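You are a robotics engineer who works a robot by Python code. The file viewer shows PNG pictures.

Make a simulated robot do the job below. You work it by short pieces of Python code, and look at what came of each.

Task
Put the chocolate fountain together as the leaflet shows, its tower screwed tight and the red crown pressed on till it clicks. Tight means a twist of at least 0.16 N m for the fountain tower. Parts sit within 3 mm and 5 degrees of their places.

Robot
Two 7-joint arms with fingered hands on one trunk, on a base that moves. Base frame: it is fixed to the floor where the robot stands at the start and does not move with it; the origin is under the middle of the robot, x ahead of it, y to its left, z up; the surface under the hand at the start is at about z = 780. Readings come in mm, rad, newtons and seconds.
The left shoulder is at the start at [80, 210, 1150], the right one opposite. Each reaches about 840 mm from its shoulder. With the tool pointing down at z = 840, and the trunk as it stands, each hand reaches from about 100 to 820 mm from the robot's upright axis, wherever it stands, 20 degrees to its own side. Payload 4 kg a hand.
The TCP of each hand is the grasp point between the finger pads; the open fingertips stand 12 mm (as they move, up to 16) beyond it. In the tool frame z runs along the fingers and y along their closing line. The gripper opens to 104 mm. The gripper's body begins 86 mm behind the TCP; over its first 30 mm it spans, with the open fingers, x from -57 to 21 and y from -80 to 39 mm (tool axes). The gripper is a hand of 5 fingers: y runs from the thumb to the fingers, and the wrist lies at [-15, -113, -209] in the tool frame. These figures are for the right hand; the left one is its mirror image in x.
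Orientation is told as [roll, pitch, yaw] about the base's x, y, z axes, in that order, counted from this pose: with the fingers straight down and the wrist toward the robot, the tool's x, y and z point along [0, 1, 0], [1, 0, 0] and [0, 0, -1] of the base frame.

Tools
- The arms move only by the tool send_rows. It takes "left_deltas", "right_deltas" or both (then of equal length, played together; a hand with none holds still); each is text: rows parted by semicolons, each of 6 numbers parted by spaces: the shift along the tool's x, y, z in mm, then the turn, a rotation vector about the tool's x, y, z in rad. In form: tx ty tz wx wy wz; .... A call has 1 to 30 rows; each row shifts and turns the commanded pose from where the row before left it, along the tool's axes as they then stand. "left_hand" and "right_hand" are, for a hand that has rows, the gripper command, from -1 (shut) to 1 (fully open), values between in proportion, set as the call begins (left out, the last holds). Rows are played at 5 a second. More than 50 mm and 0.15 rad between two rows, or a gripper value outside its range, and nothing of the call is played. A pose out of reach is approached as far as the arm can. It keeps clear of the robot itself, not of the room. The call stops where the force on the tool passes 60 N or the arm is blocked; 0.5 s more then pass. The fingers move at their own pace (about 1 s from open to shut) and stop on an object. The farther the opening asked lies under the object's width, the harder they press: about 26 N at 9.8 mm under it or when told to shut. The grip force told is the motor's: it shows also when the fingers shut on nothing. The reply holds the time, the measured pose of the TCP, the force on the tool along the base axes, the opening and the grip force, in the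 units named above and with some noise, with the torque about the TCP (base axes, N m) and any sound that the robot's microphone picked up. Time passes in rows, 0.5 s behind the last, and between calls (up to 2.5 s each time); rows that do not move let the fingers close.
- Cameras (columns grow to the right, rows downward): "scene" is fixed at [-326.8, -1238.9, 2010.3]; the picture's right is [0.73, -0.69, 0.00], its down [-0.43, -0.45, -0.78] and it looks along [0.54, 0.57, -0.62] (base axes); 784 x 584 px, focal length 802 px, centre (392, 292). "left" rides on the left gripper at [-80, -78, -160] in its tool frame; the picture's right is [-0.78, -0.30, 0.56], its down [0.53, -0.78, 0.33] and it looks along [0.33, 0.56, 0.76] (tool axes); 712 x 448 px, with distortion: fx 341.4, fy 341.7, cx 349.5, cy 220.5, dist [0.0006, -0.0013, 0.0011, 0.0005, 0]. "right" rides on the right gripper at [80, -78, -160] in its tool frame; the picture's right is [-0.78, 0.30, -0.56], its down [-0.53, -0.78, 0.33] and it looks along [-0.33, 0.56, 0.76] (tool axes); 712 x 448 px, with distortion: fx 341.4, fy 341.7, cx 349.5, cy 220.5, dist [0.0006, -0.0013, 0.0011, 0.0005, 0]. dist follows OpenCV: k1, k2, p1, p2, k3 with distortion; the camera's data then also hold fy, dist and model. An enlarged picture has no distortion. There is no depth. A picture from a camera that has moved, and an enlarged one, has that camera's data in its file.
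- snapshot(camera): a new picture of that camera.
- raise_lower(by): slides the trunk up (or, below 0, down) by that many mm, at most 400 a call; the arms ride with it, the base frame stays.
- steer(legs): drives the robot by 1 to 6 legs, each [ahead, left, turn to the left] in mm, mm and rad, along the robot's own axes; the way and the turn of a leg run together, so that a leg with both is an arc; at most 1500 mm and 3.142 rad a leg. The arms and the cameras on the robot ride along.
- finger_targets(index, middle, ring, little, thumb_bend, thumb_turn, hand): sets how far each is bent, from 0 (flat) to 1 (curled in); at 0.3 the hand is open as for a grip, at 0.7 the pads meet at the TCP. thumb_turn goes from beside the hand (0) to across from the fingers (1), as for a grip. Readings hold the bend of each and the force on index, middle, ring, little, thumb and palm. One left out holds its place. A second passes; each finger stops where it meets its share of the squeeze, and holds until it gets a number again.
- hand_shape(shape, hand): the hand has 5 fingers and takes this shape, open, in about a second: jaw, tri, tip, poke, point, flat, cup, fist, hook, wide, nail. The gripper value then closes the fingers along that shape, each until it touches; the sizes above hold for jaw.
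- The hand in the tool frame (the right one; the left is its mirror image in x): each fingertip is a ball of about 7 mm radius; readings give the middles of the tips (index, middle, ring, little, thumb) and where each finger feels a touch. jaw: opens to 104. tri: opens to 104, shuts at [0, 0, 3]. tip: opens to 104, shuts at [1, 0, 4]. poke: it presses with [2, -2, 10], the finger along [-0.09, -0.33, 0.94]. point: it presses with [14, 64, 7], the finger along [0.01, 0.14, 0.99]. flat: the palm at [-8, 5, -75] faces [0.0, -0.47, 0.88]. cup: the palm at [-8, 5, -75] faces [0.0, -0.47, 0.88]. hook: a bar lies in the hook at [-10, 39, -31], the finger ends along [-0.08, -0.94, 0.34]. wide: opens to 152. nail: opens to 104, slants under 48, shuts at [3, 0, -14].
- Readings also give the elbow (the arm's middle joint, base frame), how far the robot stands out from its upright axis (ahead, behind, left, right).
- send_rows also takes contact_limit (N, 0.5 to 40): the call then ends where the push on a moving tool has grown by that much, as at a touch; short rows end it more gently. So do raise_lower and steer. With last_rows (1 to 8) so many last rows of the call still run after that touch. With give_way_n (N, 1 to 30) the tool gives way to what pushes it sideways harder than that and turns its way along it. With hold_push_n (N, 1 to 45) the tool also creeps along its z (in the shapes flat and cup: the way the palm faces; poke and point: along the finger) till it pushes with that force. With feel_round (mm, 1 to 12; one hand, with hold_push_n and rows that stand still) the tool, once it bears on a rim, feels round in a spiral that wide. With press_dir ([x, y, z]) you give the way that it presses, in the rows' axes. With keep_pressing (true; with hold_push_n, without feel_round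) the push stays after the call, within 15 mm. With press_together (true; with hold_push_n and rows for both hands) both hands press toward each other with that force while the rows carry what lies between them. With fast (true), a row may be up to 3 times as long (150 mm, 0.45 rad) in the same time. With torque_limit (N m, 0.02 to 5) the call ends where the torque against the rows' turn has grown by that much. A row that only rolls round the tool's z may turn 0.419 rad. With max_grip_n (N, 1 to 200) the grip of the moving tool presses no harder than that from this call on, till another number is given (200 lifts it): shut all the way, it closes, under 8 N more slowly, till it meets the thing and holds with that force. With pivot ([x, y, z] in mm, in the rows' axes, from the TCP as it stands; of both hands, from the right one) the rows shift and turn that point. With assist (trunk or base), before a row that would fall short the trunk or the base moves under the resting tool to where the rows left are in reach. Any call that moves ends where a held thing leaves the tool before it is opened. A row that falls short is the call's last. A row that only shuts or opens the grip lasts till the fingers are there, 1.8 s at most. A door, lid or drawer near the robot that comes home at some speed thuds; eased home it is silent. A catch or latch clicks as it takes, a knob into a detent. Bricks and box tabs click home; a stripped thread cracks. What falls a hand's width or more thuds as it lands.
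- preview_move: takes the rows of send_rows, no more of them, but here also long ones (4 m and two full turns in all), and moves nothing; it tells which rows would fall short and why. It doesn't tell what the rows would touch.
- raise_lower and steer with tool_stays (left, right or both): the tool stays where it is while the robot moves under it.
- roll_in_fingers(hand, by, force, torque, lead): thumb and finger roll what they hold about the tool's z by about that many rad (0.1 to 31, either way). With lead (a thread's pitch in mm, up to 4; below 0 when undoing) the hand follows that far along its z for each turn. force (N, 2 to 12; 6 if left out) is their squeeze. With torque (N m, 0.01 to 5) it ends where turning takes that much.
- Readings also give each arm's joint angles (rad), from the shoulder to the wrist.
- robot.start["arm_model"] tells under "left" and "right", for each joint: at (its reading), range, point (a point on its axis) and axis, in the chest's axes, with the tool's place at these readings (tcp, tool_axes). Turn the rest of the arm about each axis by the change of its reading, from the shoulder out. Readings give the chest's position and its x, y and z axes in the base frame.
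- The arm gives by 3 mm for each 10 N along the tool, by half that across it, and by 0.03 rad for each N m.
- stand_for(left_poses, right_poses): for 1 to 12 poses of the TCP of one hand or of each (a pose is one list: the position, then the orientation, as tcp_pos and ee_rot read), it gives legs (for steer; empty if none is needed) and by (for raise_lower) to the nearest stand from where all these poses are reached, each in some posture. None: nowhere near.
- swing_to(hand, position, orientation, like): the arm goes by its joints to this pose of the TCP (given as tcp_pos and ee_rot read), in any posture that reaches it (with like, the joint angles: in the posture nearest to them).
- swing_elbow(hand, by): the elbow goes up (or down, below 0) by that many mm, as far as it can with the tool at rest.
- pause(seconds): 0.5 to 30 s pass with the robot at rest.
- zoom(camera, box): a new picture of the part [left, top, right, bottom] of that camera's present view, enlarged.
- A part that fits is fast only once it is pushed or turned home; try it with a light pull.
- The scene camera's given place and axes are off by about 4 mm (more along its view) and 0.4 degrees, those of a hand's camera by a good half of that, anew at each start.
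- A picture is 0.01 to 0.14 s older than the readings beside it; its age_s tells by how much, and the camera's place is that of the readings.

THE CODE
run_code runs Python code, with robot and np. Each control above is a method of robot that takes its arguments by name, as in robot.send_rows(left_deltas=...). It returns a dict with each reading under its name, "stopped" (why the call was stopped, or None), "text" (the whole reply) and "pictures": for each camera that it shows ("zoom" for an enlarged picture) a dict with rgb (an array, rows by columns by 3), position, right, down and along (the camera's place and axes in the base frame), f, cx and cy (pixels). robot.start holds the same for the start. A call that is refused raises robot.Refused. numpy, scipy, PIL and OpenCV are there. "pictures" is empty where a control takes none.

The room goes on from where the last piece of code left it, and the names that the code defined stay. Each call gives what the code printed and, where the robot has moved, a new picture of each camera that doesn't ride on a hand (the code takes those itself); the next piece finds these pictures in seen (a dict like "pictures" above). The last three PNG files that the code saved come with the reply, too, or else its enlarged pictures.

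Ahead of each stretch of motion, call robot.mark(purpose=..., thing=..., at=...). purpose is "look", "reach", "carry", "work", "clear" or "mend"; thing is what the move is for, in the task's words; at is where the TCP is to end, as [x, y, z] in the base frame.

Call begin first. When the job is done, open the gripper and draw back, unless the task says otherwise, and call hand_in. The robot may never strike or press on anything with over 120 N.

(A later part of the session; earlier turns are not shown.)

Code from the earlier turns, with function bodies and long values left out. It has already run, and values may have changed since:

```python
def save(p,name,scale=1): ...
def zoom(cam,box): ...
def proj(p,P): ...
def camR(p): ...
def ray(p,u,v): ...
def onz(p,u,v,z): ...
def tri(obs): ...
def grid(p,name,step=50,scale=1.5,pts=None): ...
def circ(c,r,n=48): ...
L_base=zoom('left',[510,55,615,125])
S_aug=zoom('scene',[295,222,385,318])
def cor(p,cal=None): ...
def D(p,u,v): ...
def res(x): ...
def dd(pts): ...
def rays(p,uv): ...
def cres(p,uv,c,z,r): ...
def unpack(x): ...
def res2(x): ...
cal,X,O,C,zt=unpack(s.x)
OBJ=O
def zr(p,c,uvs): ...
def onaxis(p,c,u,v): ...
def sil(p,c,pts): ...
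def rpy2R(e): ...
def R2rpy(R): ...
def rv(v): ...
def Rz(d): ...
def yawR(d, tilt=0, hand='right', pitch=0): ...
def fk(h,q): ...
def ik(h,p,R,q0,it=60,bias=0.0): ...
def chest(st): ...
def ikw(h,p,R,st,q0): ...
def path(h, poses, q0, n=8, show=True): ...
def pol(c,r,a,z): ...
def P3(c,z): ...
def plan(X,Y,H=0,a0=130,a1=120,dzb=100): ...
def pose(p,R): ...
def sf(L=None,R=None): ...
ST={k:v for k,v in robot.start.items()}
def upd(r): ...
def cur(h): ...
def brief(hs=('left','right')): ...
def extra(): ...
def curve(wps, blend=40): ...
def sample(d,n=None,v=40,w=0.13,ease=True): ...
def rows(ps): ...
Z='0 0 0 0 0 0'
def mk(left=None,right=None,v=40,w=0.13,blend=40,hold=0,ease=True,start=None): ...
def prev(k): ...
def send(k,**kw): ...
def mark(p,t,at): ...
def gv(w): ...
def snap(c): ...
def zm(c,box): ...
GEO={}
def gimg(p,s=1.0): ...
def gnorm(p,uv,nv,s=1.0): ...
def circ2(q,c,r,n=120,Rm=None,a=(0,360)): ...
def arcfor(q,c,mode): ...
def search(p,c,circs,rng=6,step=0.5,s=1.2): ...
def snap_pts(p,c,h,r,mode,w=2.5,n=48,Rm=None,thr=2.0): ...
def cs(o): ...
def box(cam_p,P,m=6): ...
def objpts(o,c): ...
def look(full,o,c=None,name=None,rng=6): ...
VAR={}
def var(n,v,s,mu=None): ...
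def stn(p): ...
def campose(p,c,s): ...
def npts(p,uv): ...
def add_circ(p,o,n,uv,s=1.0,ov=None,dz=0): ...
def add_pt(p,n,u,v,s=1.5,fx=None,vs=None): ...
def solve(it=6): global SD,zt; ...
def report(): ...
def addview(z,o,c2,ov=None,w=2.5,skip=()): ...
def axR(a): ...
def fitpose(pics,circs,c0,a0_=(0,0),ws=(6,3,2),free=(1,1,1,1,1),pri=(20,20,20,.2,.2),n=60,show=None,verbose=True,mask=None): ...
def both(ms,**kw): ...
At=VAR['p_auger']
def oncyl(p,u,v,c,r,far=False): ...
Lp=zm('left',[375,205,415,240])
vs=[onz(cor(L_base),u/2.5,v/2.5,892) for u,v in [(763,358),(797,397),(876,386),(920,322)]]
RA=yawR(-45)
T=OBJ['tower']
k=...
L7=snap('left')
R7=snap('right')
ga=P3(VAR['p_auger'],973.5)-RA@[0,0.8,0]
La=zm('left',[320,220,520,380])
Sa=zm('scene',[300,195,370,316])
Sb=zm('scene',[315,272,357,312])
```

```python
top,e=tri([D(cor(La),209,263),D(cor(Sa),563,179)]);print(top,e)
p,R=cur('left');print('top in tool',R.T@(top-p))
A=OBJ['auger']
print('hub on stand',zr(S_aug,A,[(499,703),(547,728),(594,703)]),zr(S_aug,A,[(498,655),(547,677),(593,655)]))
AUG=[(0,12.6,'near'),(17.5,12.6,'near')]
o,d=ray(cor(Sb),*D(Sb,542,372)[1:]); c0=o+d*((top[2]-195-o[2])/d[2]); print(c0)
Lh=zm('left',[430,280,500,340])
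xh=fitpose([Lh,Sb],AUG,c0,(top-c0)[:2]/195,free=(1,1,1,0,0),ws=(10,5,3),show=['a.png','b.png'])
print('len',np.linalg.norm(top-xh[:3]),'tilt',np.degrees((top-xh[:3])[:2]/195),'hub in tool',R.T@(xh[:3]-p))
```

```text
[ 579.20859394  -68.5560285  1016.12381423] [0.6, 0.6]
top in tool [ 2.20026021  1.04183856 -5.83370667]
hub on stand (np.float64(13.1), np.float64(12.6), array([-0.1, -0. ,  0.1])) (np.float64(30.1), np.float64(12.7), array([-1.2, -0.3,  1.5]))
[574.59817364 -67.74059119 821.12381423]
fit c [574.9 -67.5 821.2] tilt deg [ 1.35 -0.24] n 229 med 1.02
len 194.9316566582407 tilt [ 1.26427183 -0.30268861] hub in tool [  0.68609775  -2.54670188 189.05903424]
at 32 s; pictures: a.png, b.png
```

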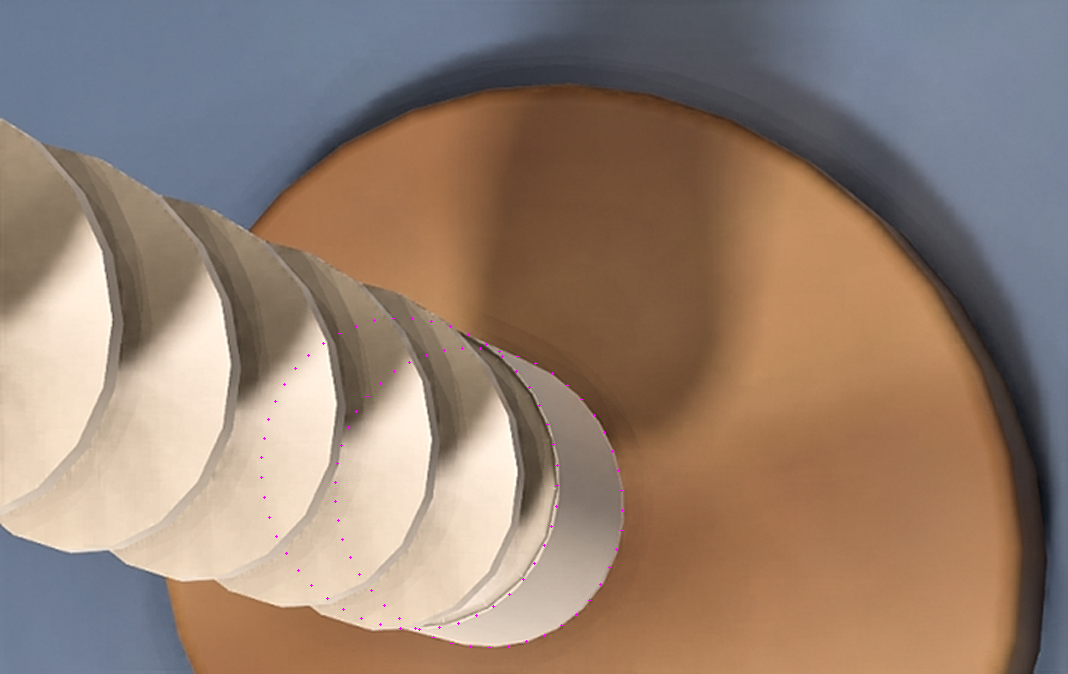

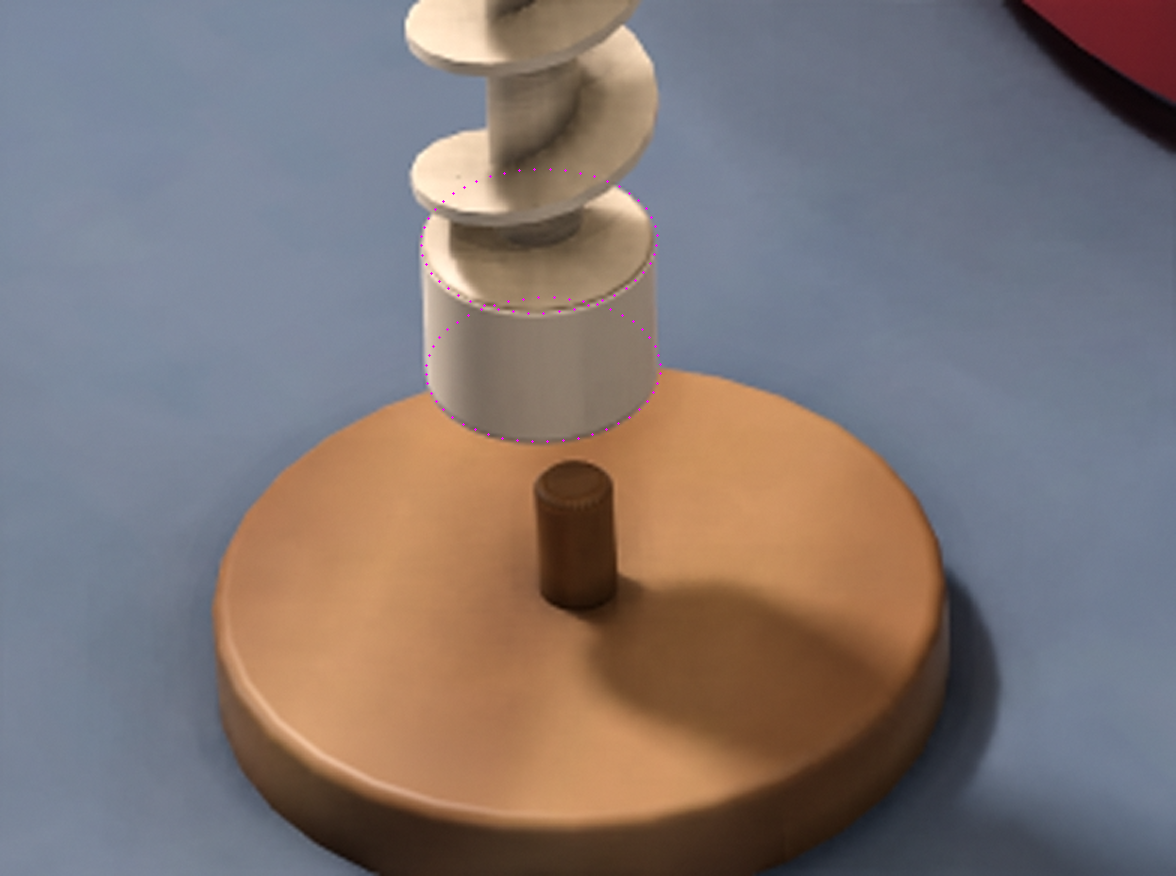

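```python
def align(R,ax_tool):
    a=R@ax_tool;a/=np.linalg.norm(a); w=np.cross(a,[0,0,1.]); s=np.linalg.norm(w)
    return rv(w/max(s,1e-9)*np.arcsin(s))@R
p,R=cur('left'); hubT=R.T@(xh[:3]-p); topT=R.T@(top-p)
PIN=VAR['p_pin'].copy()
R2=align(Rz(14)@R,topT-hubT); g=PIN+[0,0,4.5]-R2@hubT; print(g)
k=mk(left=[(p+[8,2,100],R),([g[0]-25,g[1]-5,1115],R2),(g+[0,0,10],R2),(g,R2)],v=36,blend=36); prev(k)
r=send(k); print(ST['left_fingertips'])
L9=snap('left');S9=snap('scene')
p,R=cur('left');hub=p+R@hubT
La=zm('left',[320,220,520,380]);grid(La,'a.png')
Sa=zm('scene',box(S9,np.vstack([circ(hub,15),circ(hub+[0,0,200],15),circ(hub-[0,0,25],20)])));grid(Sa,'b.png')
Sb=zm('scene',box(S9,np.vstack([circ(hub+[0,0,30],15),circ(hub-[0,0,25],20)])));grid(Sb,'c.png')
Lh=zm('left',box(L9,np.vstack([circ(hub+[0,0,20],15),circ(hub-[0,0,25],25)])))
```

```text
[ 772.03435476  -34.09642151 1088.39875284]
{'left_deltas': 10}
every row is in reach
left fingertips at the last pose, as now bent (base frame): [[771.0, -44.0, 1086.0], [785.0, -33.0, 1085.0], [779.0, -10.0, 1154.0], [784.0, 0.0, 1160.0], [763.0, -31.0, 1086.0]]
t 34.9 stopped None | robot [244.2, -113.8, -0.006] chest [246.6, -112.9, 1426.9]
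left p [772.8, -35.6, 1090.3] rpy [  0.6  -1.  -30.9] F [0.3, 0.1, -0.7] M [-0.04, 0.0, 0.01] w 3.4 g 12.5 ff [3.8, 12.7, 0.0, 0.0, 10.3, 0.0]
   q [0.595, 0.654, -1.103, 1.641, 0.536, -1.244, 0.098] elb [462.0, 209.8, 1182.7]
["left joints allow a turn about the tool's z of: [2.793, -3.316]"]
[[-8.5, 4.2, 3.1], [7.8, 12.1, 4.0], [25.8, -4.9, -65.3], [36.8, -5.7, -70.8], [-0.1, -8.0, 2.8]]
at 35 s; pictures: scene, a.png, b.png, c.png
```

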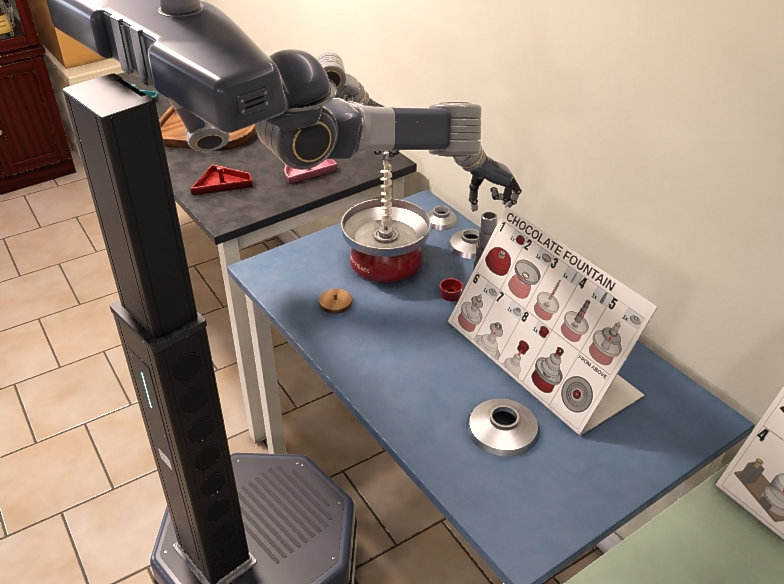

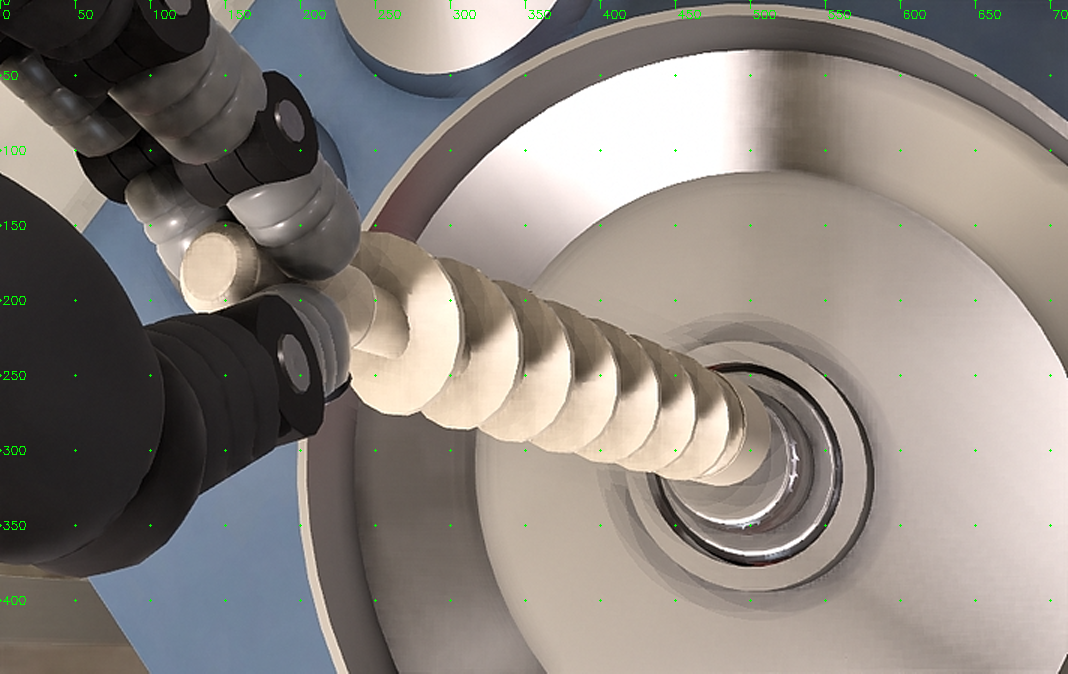

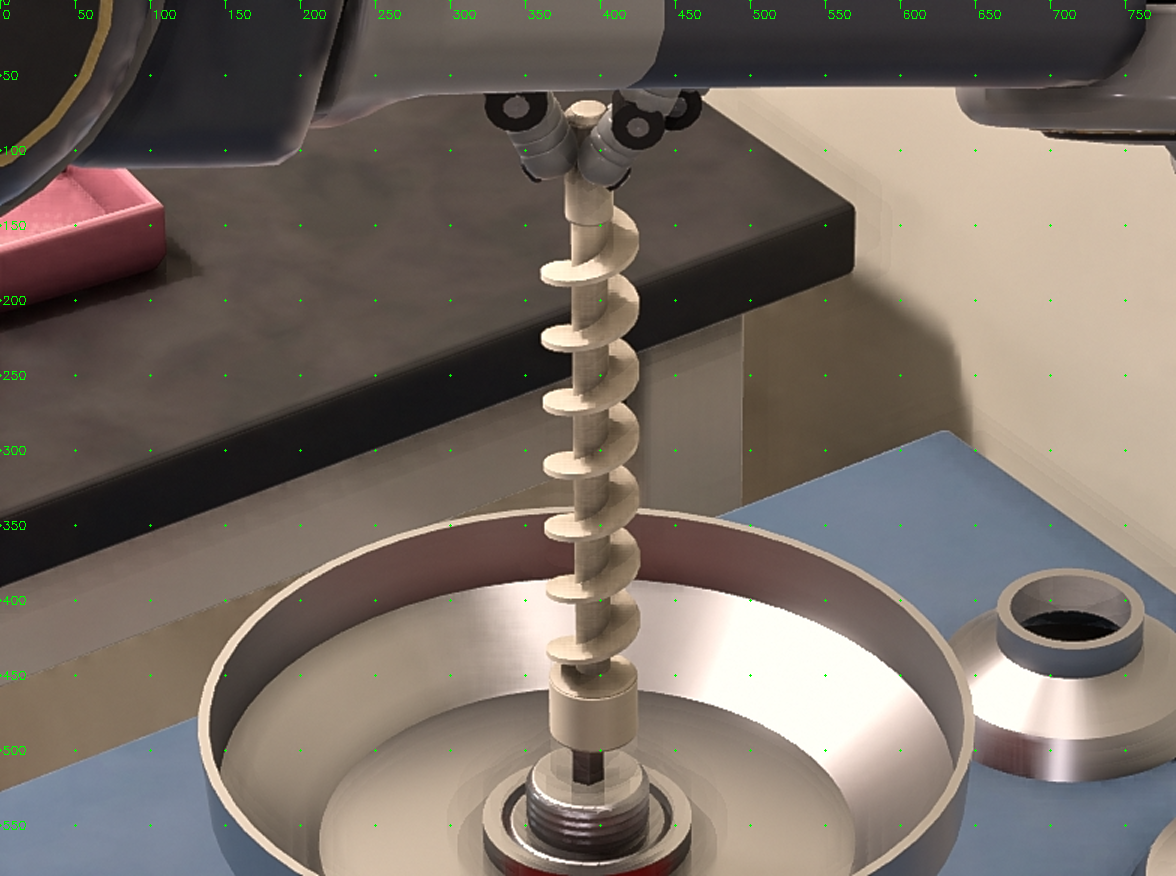

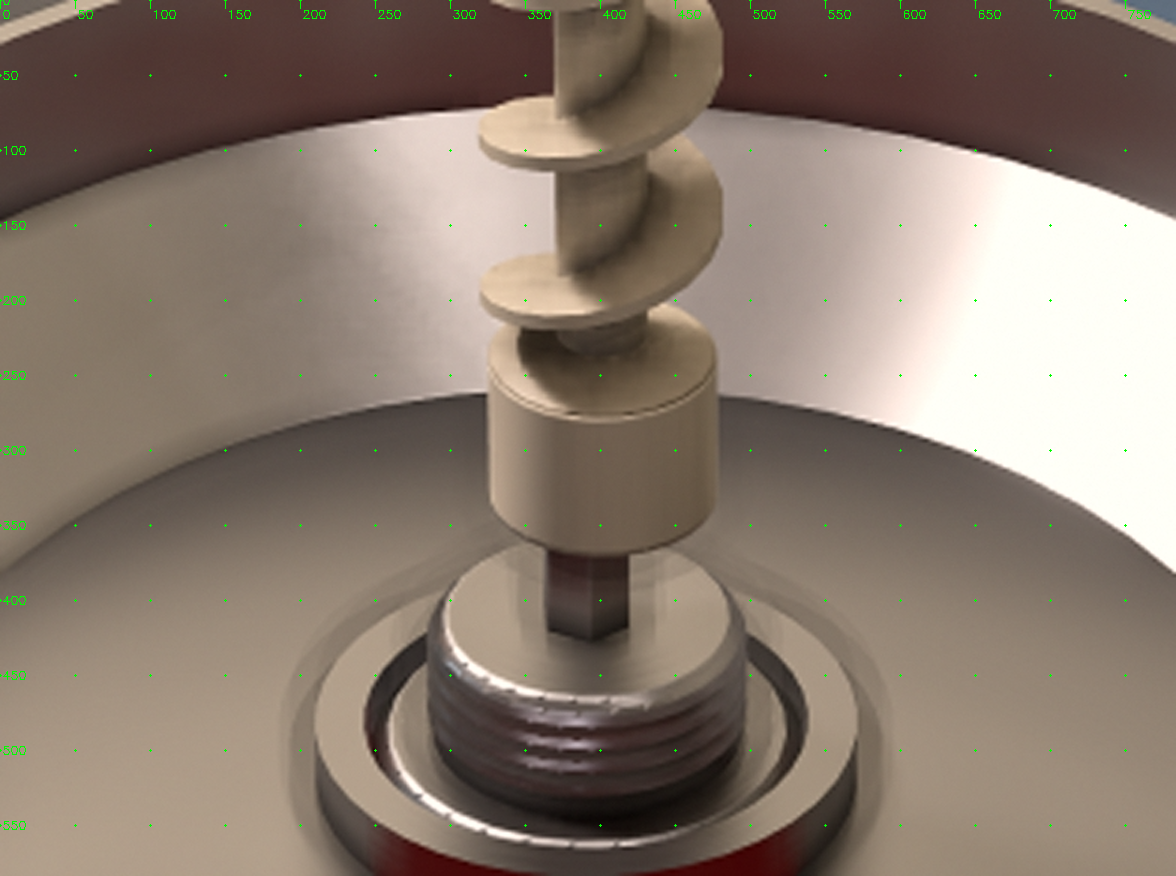

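```python
AUG=[(0,12.5,'near'),(17.5,12.5,'near')]
top,e=tri([D(cor(La),209,265),D(cor(Sa),586,108)]);print('top',top,e,R.T@(top-p))
xh=fitpose([Lh,Sb],AUG,hub+[1,-1,0],(top-hub)[:2]/195,free=(1,1,1,0,0),ws=(14,8,4,3),show=['a.png','b.png'])
print('len',np.linalg.norm(top-xh[:3]),'tilt',np.degrees((top-xh[:3])[:2]/195),'hub in tool',R.T@(xh[:3]-p))
BOSS=[(0,GEO['base']['boss_t'][1],'near'),(GEO['bowl']['hub_o'][0]+74.8-100.8,30.0,'near'),(GEO['bowl']['hub_o'][0]+74.8-100.8,24.4,'near')]
xs=fitpose([Lh,Sb],BOSS[:1],P3(OBJ['base'],zt+100.8),free=(1,1,1,0,0),ws=(6,3,2))
xs2=fitpose([Lh,Sb],BOSS[1:],P3(OBJ['base'],zt+100.8),free=(1,1,1,0,0),ws=(6,3,2))
print(xs[:3]-xh[:3],xs2[:3]-xh[:3])
def helix(c,ax,th0,z0,n=7,r=13.4,pitch=20.,m=32):
    t=np.arange(0,n*m)/m; E=axR(ax); return (np.c_[r*np.cos(2*np.pi*t+th0),r*np.sin(2*np.pi*t+th0),z0+pitch*t])@E.T+c
def hscore(pic,c,ax,th0,z0,pitch):
    q=cor(pic);H=helix(c,ax,th0,z0,pitch=pitch,m=64); uv=proj(q,H); tg=np.gradient(uv,axis=0);tg/=np.linalg.norm(tg,axis=1)[:,None]
    return np.sqrt(gnorm(pic,uv,np.c_[-tg[:,1],tg[:,0]],0.8)).mean()
A0=P3(OBJ['auger'],VAR['p_auger'][2]-195)
res_=[(hscore(S_aug,A0,(0,0),np.radians(37),z0,pt),z0,pt) for z0 in np.arange(17,23,.2) for pt in np.arange(19.6,21,.05)]
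print(sorted(res_)[-4:]); _,hz,hp=max(res_)
for pic,c,ax in ((S_aug,A0,(0,0)),(Sa,xh[:3],(top-xh[:3])[:2]/195)):
    sc=[(round(hscore(pic,c,ax,np.radians(a),hz,hp),2),a) for a in range(-20,110,3)];print(sorted(sc)[-5:])
```

```text
top [ 773.95556166  -33.89721261 1095.04074228] [0.1, 0.1] [ 2.10188876  0.19624301 -4.71730828]
fit c [776.8 -34.3 896.7] tilt deg [-0.22 -0.05] n 128 med 1.14
len 198.32302451242305 tilt [-0.83012178  0.11496795] hub in tool [  1.23562847  -0.55072073 193.60241765]
fit c [773.6 -32.5 879.6] tilt deg [-0.  0.] n 90 med 0.62
fit c [774.2 -32.3 880.2] tilt deg [ 0. -0.] n 143 med 0.34
[ -3.21141964   1.79321776 -17.1280359 ] [ -2.57845611   1.99075544 -16.5621673 ]
[(np.float64(3.712820614924212), np.float64(22.19999999999998), np.float64(20.000000000000007)), (np.float64(3.739097776081271), np.float64(22.19999999999998), np.float64(20.050000000000008)), (np.float64(3.7614276565389306), np.float64(22.59999999999998), np.float64(19.950000000000006)), (np.float64(3.7696947532761973), np.float64(22.39999999999998), np.float64(20.000000000000007))]
[(np.float64(3.52), 31), (np.float64(3.6), 43), (np.float64(3.71), 34), (np.float64(3.74), 40), (np.float64(3.77), 37)]
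[(np.float64(4.01), 43), (np.float64(4.02), 55), (np.float64(4.08), 46), (np.float64(4.1), 49), (np.float64(4.1), 52)]
at 35 s; pictures: a.png, b.png
```

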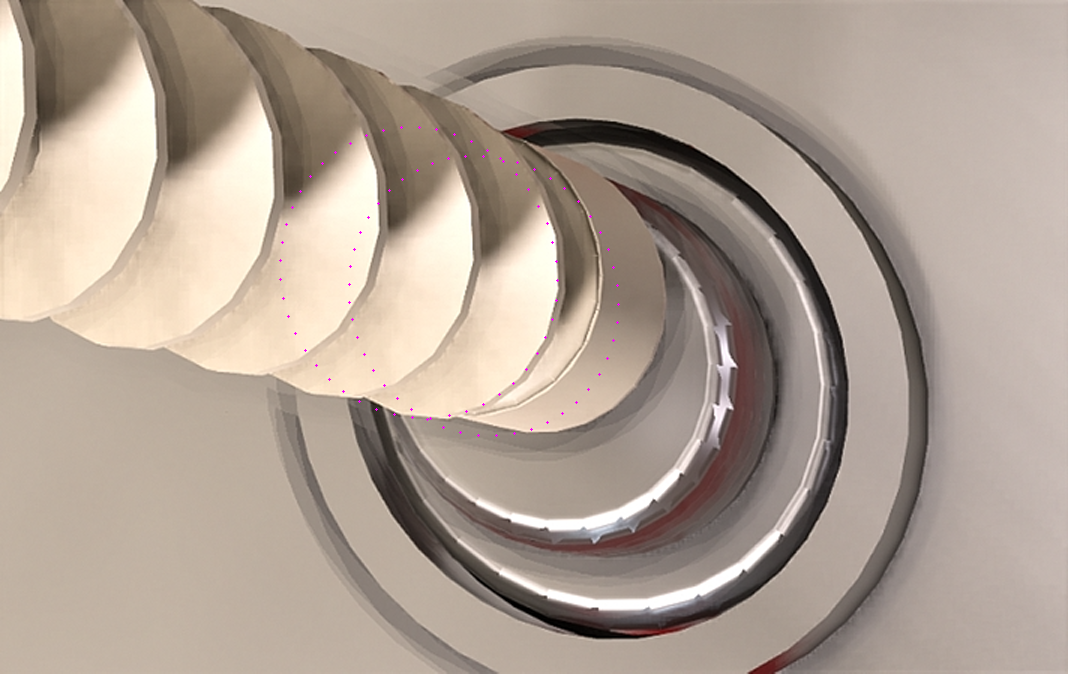

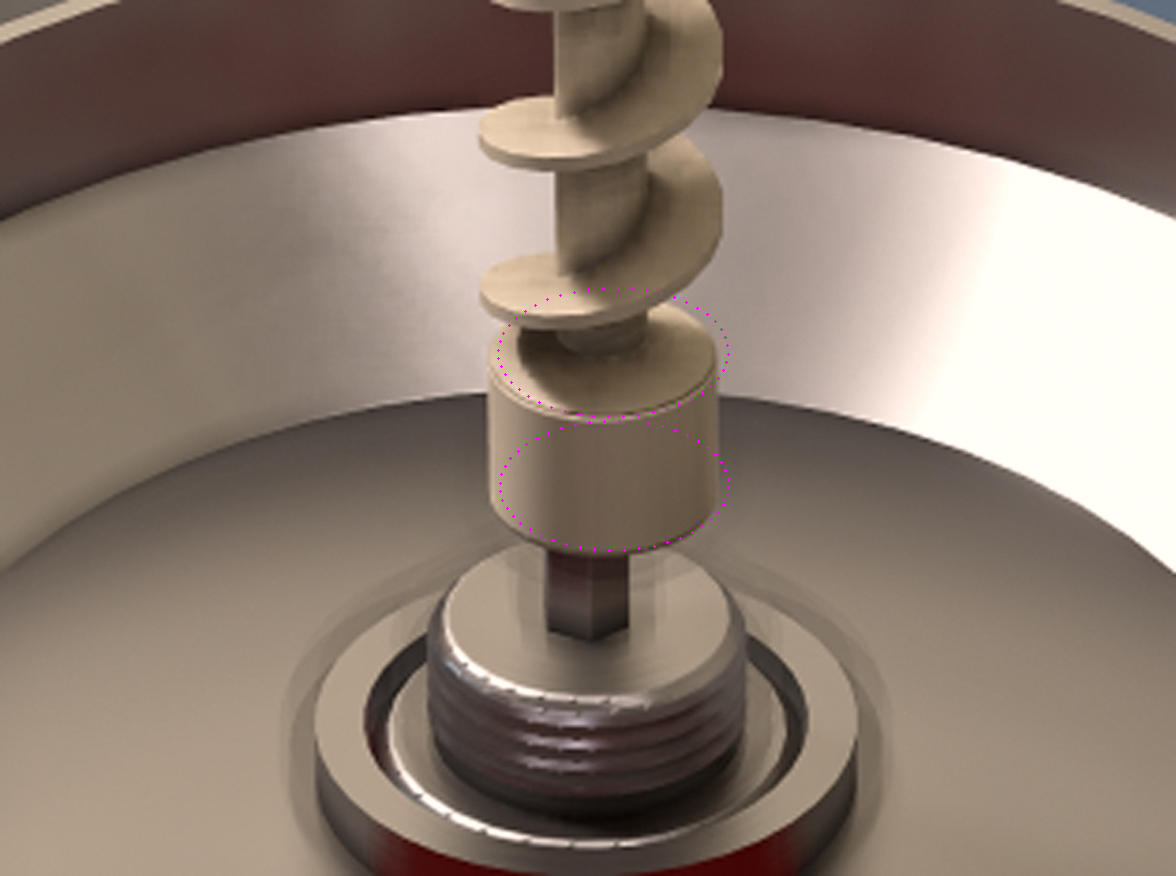

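```python
c0,e=tri([D(cor(Lh),531,291),D(cor(Sb),605,487)]);print(c0,e)
xh=fitpose([Lh,Sb],AUG,c0,(top-c0)[:2]/195,free=(1,1,1,0,0),ws=(4,3,2),show=['a.png','b.png'])
print('len',np.linalg.norm(top-xh[:3]),'tilt',np.degrees((top-xh[:3])[:2]/195),'hub in tool',R.T@(xh[:3]-p))
print(xs[:3]-xh[:3],xs2[:3]-xh[:3])
for pic in (Sa,Sb):
    sc=[(round(hscore(pic,xh[:3],(top-xh[:3])[:2]/195,np.radians(a),hz,hp),2),a) for a in range(-20,110,3)];print(sorted(sc)[-5:])
```

```text
[772.14981407 -37.50958472 900.12082969] [0.3, 0.3]
fit c [772.7 -37.2 899.4] tilt deg [0.53 1.06] n 198 med 0.55
len 195.65171098129838 tilt [0.35725787 0.97379451] hub in tool [ -3.32168761  -2.46815637 190.84106614]
[  0.82969883   4.71614121 -19.8106897 ] [  1.46266236   4.91367889 -19.2448211 ]
[(np.float64(4.63), 52), (np.float64(4.82), 64), (np.float64(4.96), 55), (np.float64(5.05), 61), (np.float64(5.1), 58)]
[(np.float64(0.81), 58), (np.float64(0.83), 61), (np.float64(0.88), 88), (np.float64(0.88), 94), (np.float64(0.93), 91)]
at 35 s; pictures: a.png, b.png
```

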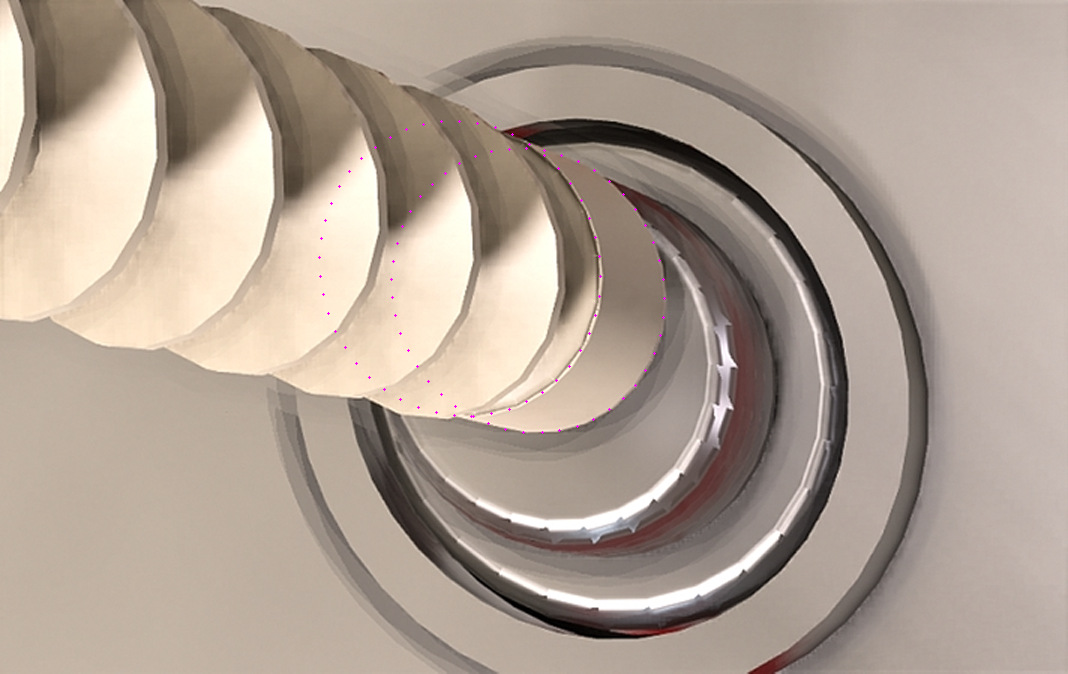

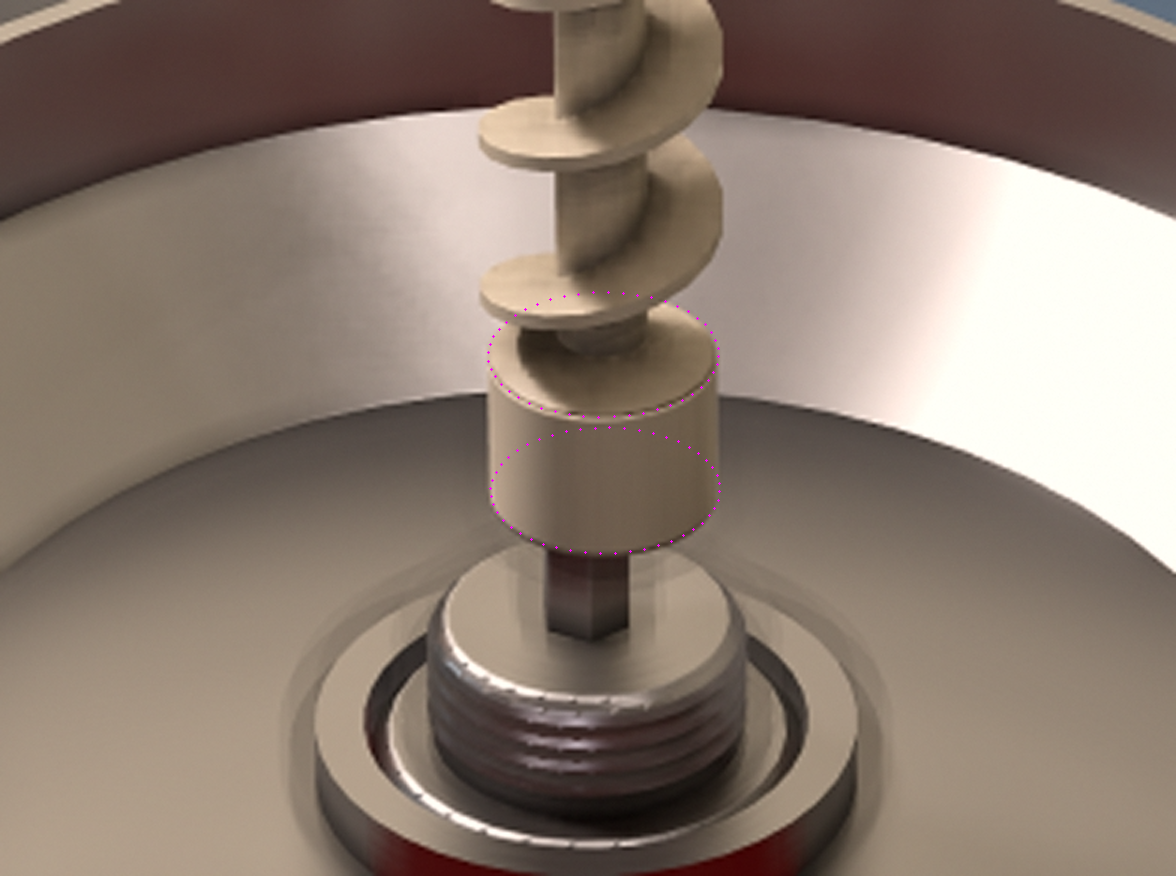

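```python
hubT=R.T@(xh[:3]-p); topT=R.T@(top-p); Bc=(xs[:3]+xs2[:3])/2
R2=align(Rz(-3)@R,topT-hubT); g=P3(Bc,897.2)-R2@hubT; print(g-p)
r=send(mk(left=[(g,R2)],v=6,w=.04)); print(ST['left_fingertips'])
def augmeas(show=True):
    global p,R,xh,xs,xs2,Lh,Sb,top,La,Sa
    p,R=cur('left');hub=p+R@hubT; top=p+R@topT
    Lf=snap('left');Sf=snap('scene')
    Sb=zm('scene',box(Sf,np.vstack([circ(hub+[0,0,30],15),circ(hub-[0,0,25],20)])))
    Lh=zm('left',box(Lf,np.vstack([circ(hub+[0,0,20],15),circ(hub-[0,0,25],25)])))
    c,sc=search(Lh,hub,AUG,5,0.25)
    xh=fitpose([Lh,Sb],AUG,c,(top-c)[:2]/195,free=(1,1,1,0,0),ws=(5,3,2),show=['a.png','b.png'] if show else None)
    xs=fitpose([Lh,Sb],BOSS[:1],P3(OBJ['base'],zt+100.8),free=(1,1,1,0,0),ws=(6,3,2))
    xs2=fitpose([Lh,Sb],BOSS[1:],P3(OBJ['base'],zt+100.8),free=(1,1,1,0,0),ws=(6,3,2))
    print('hub in tool',R.T@(xh[:3]-p),'to boss',xs[:3]-xh[:3],xs2[:3]-xh[:3])
augmeas()
```

```text
[-0.12348953  1.64246842 -2.22428488]
t 35.8 stopped None | robot [244.2, -113.8, -0.006] chest [247.1, -112.8, 1426.8]
left p [770.2, -33.4, 1086.7] rpy [  1.5  -0.6 -33.6] F [0.0, 0.2, -1.2] M [0.02, -0.03, 0.01] w 3.7 g 12.1 ff [3.4, 12.9, 0.0, 0.1, 10.0, 0.0]
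   q [0.607, 0.66, -1.114, 1.634, 0.564, -1.239, 0.038] elb [460.4, 213.1, 1182.9]
["left joints allow a turn about the tool's z of: [2.793, -1.745]"]
[[-7.9, 5.5, 3.2], [7.8, 12.1, 4.0], [25.8, -4.9, -65.3], [36.8, -5.7, -70.8], [-0.1, -8.0, 2.8]]
fit c [766.5 -34.6 896.2] tilt deg [1.27 0.73] n 118 med 0.61
fit c [773.6 -32.6 879.7] tilt deg [-0.  0.] n 91 med 0.6
fit c [773.7 -32.8 880.7] tilt deg [ 0. -0.] n 164 med 0.36
hub in tool [ -8.21055162  -4.34423654 190.29511575] to boss [  7.10415973   2.00458906 -16.53566719] [  7.19495914   1.78426066 -15.50265129]
at 36 s; pictures: scene, a.png, b.png
```

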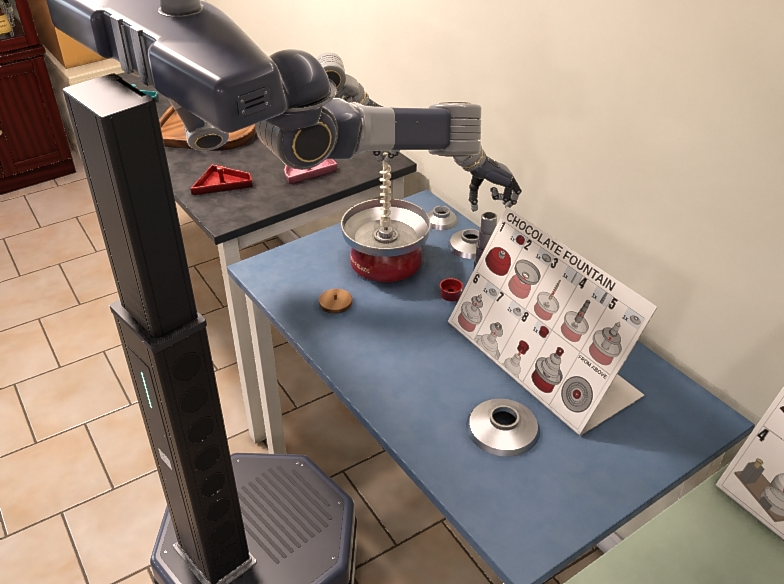

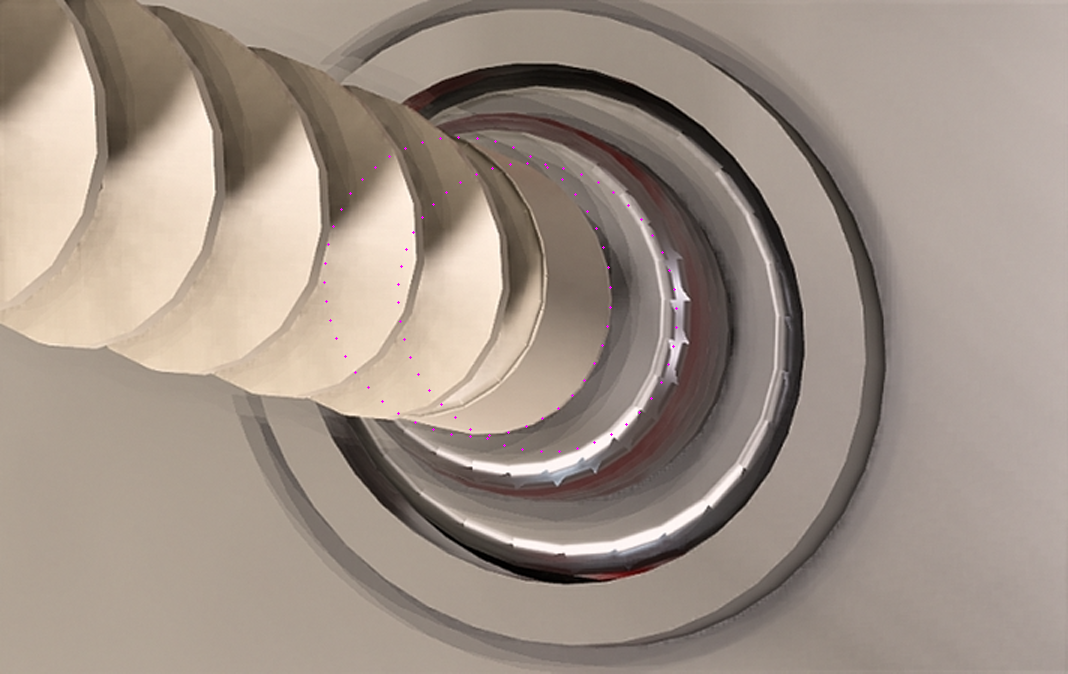

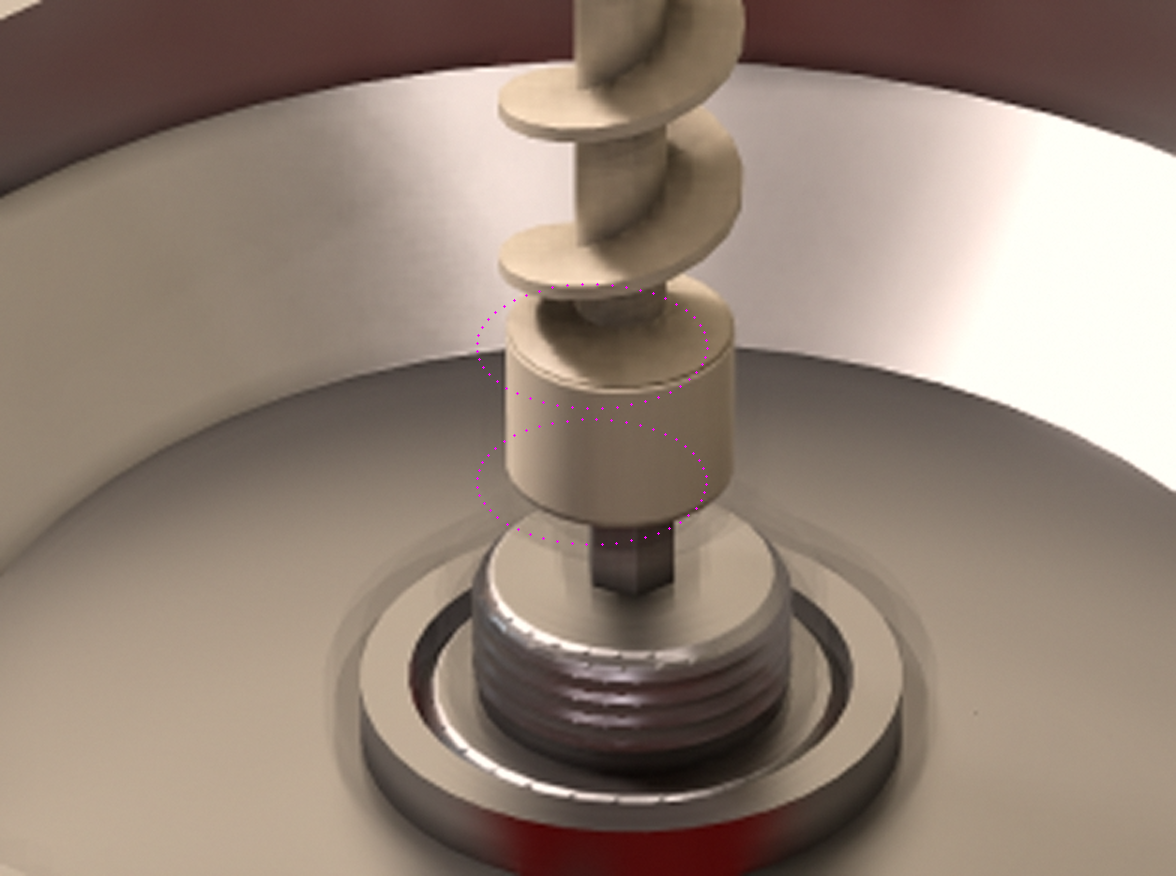

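```python
def augfit(l,s_):
    global xh
    c0,e=tri([D(cor(Lh),*l),D(cor(Sb),*s_)])
    xh=fitpose([Lh,Sb],AUG,c0,(top-c0)[:2]/195,free=(1,1,1,0,0),ws=(4,3,2),show=['a.png','b.png'])
    print('hub in tool',R.T@(xh[:3]-p),'to boss',xs[:3]-xh[:3],xs2[:3]-xh[:3])
augfit((475,291),(620,459))
```

```text
fit c [772.5 -32.7 895. ] tilt deg [-0.14  0.35] n 221 med 0.58
hub in tool [ -3.33293619  -0.39845962 191.69069239] to boss [  1.08900254   0.09987051 -15.31179911] [  1.17980195  -0.12045789 -14.2787832 ]
at 36 s; pictures: a.png, b.png
```

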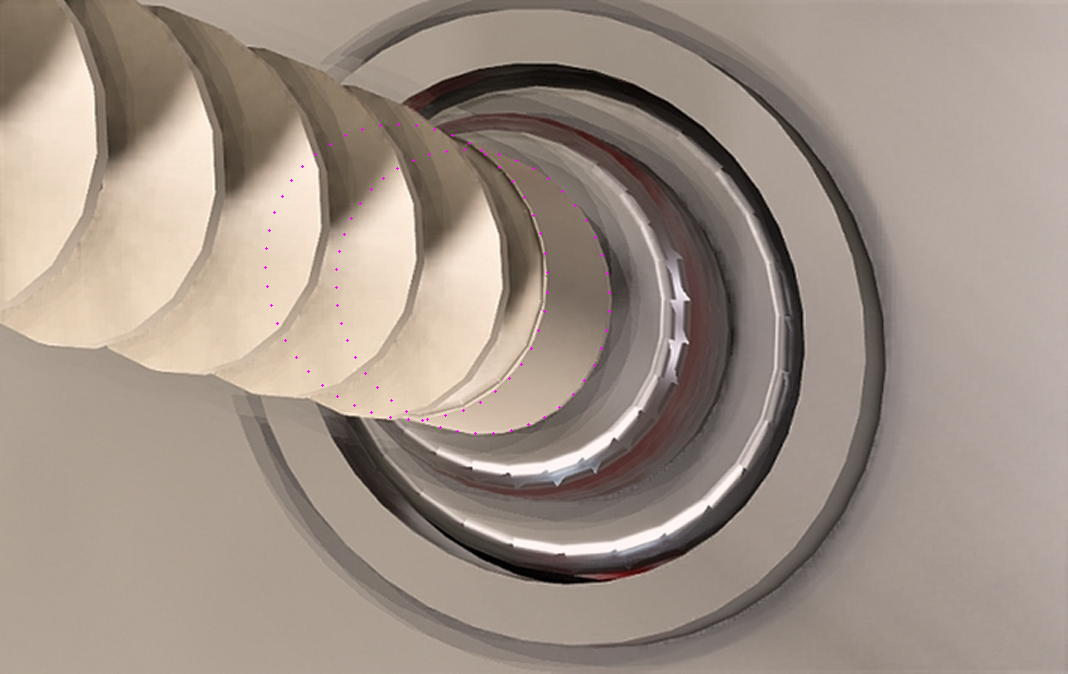

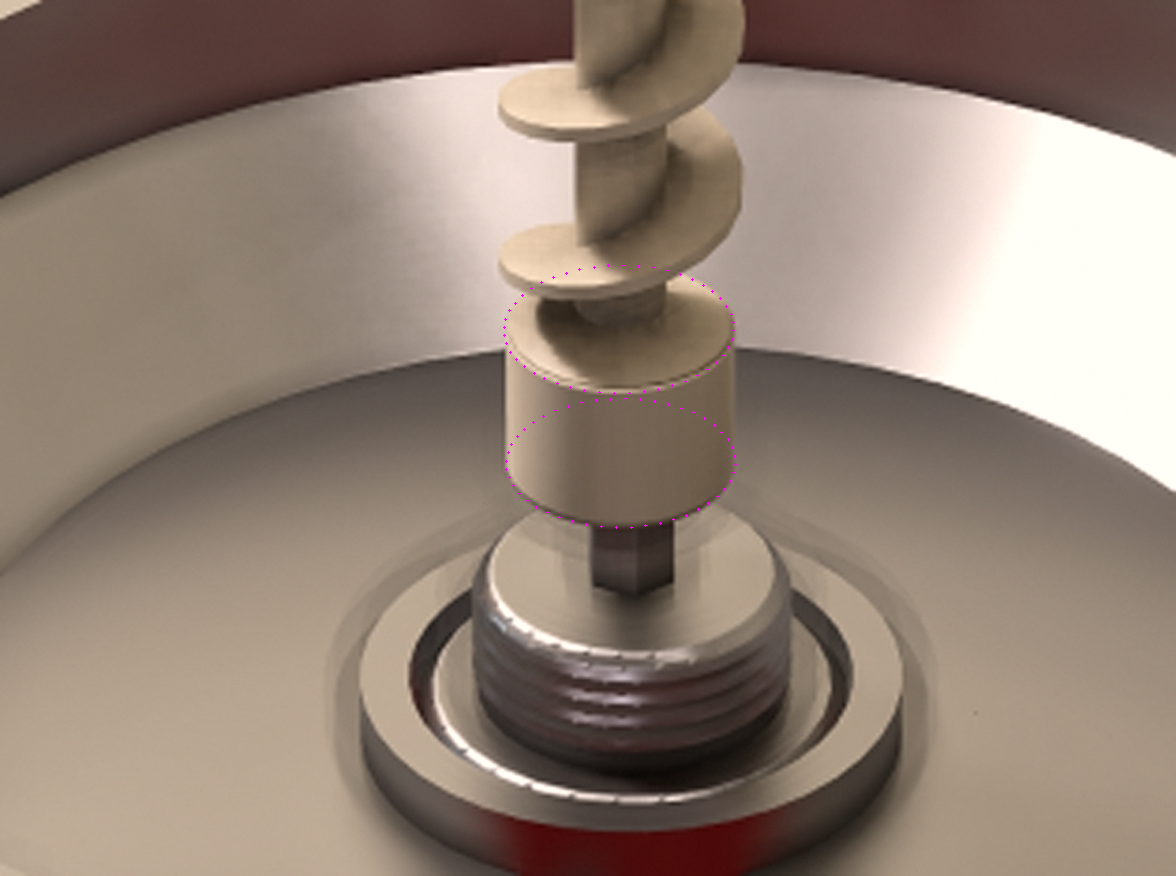

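```python
p0,R0_=cur('left')
k=mk(left=[(p0+[1.1,0,-0.5],R0_),(p0+[1.3,0,-17],R0_)],v=2.0,blend=0,ease=False,hold=2)
r=send(k,contact_limit=3); print(cur('left')[0]-p0,ST['left_fingertips'])
Sb2=zm('scene',[365,200,407,248]);grid(Sb2,'a.png');Lh2=zm('left',[400,260,520,360]);grid(Lh2,'b.png')
```

```text
t 37.0 stopped stopped in row 3 (left hand): the force on the tool changed by as much as was asked; the commanded pose now lies on the row's line, as far along as the tool got | robot [244.2, -113.8, -0.006] chest [247.0, -112.0, 1428.0]
left p [772.7, -34.0, 1085.7] rpy [  1.5  -0.6 -33.6] F [-0.2, -1.2, -0.2] M [0.02, -0.03, -0.03] w 5.3 g 10.3 ff [3.5, 11.7, 0.1, 0.0, 8.7, 0.1]
   q [0.604, 0.66, -1.11, 1.625, 0.564, -1.234, 0.037] elb [457.6, 215.1, 1186.4]
["left joints allow a turn about the tool's z of: [2.793, -1.745]", "stopped in row 3 (left hand): the force on the tool changed by as much as was asked; the commanded pose now lies on the row's line, as far along as the tool got"]
[ 2.5 -0.6 -1. ] [[-7.9, 5.5, 3.2], [9.8, 11.3, 2.4], [25.8, -4.9, -65.3], [36.8, -5.7, -70.8], [0.0, -8.9, 2.5]]
at 37 s; pictures: scene, a.png, b.png
```

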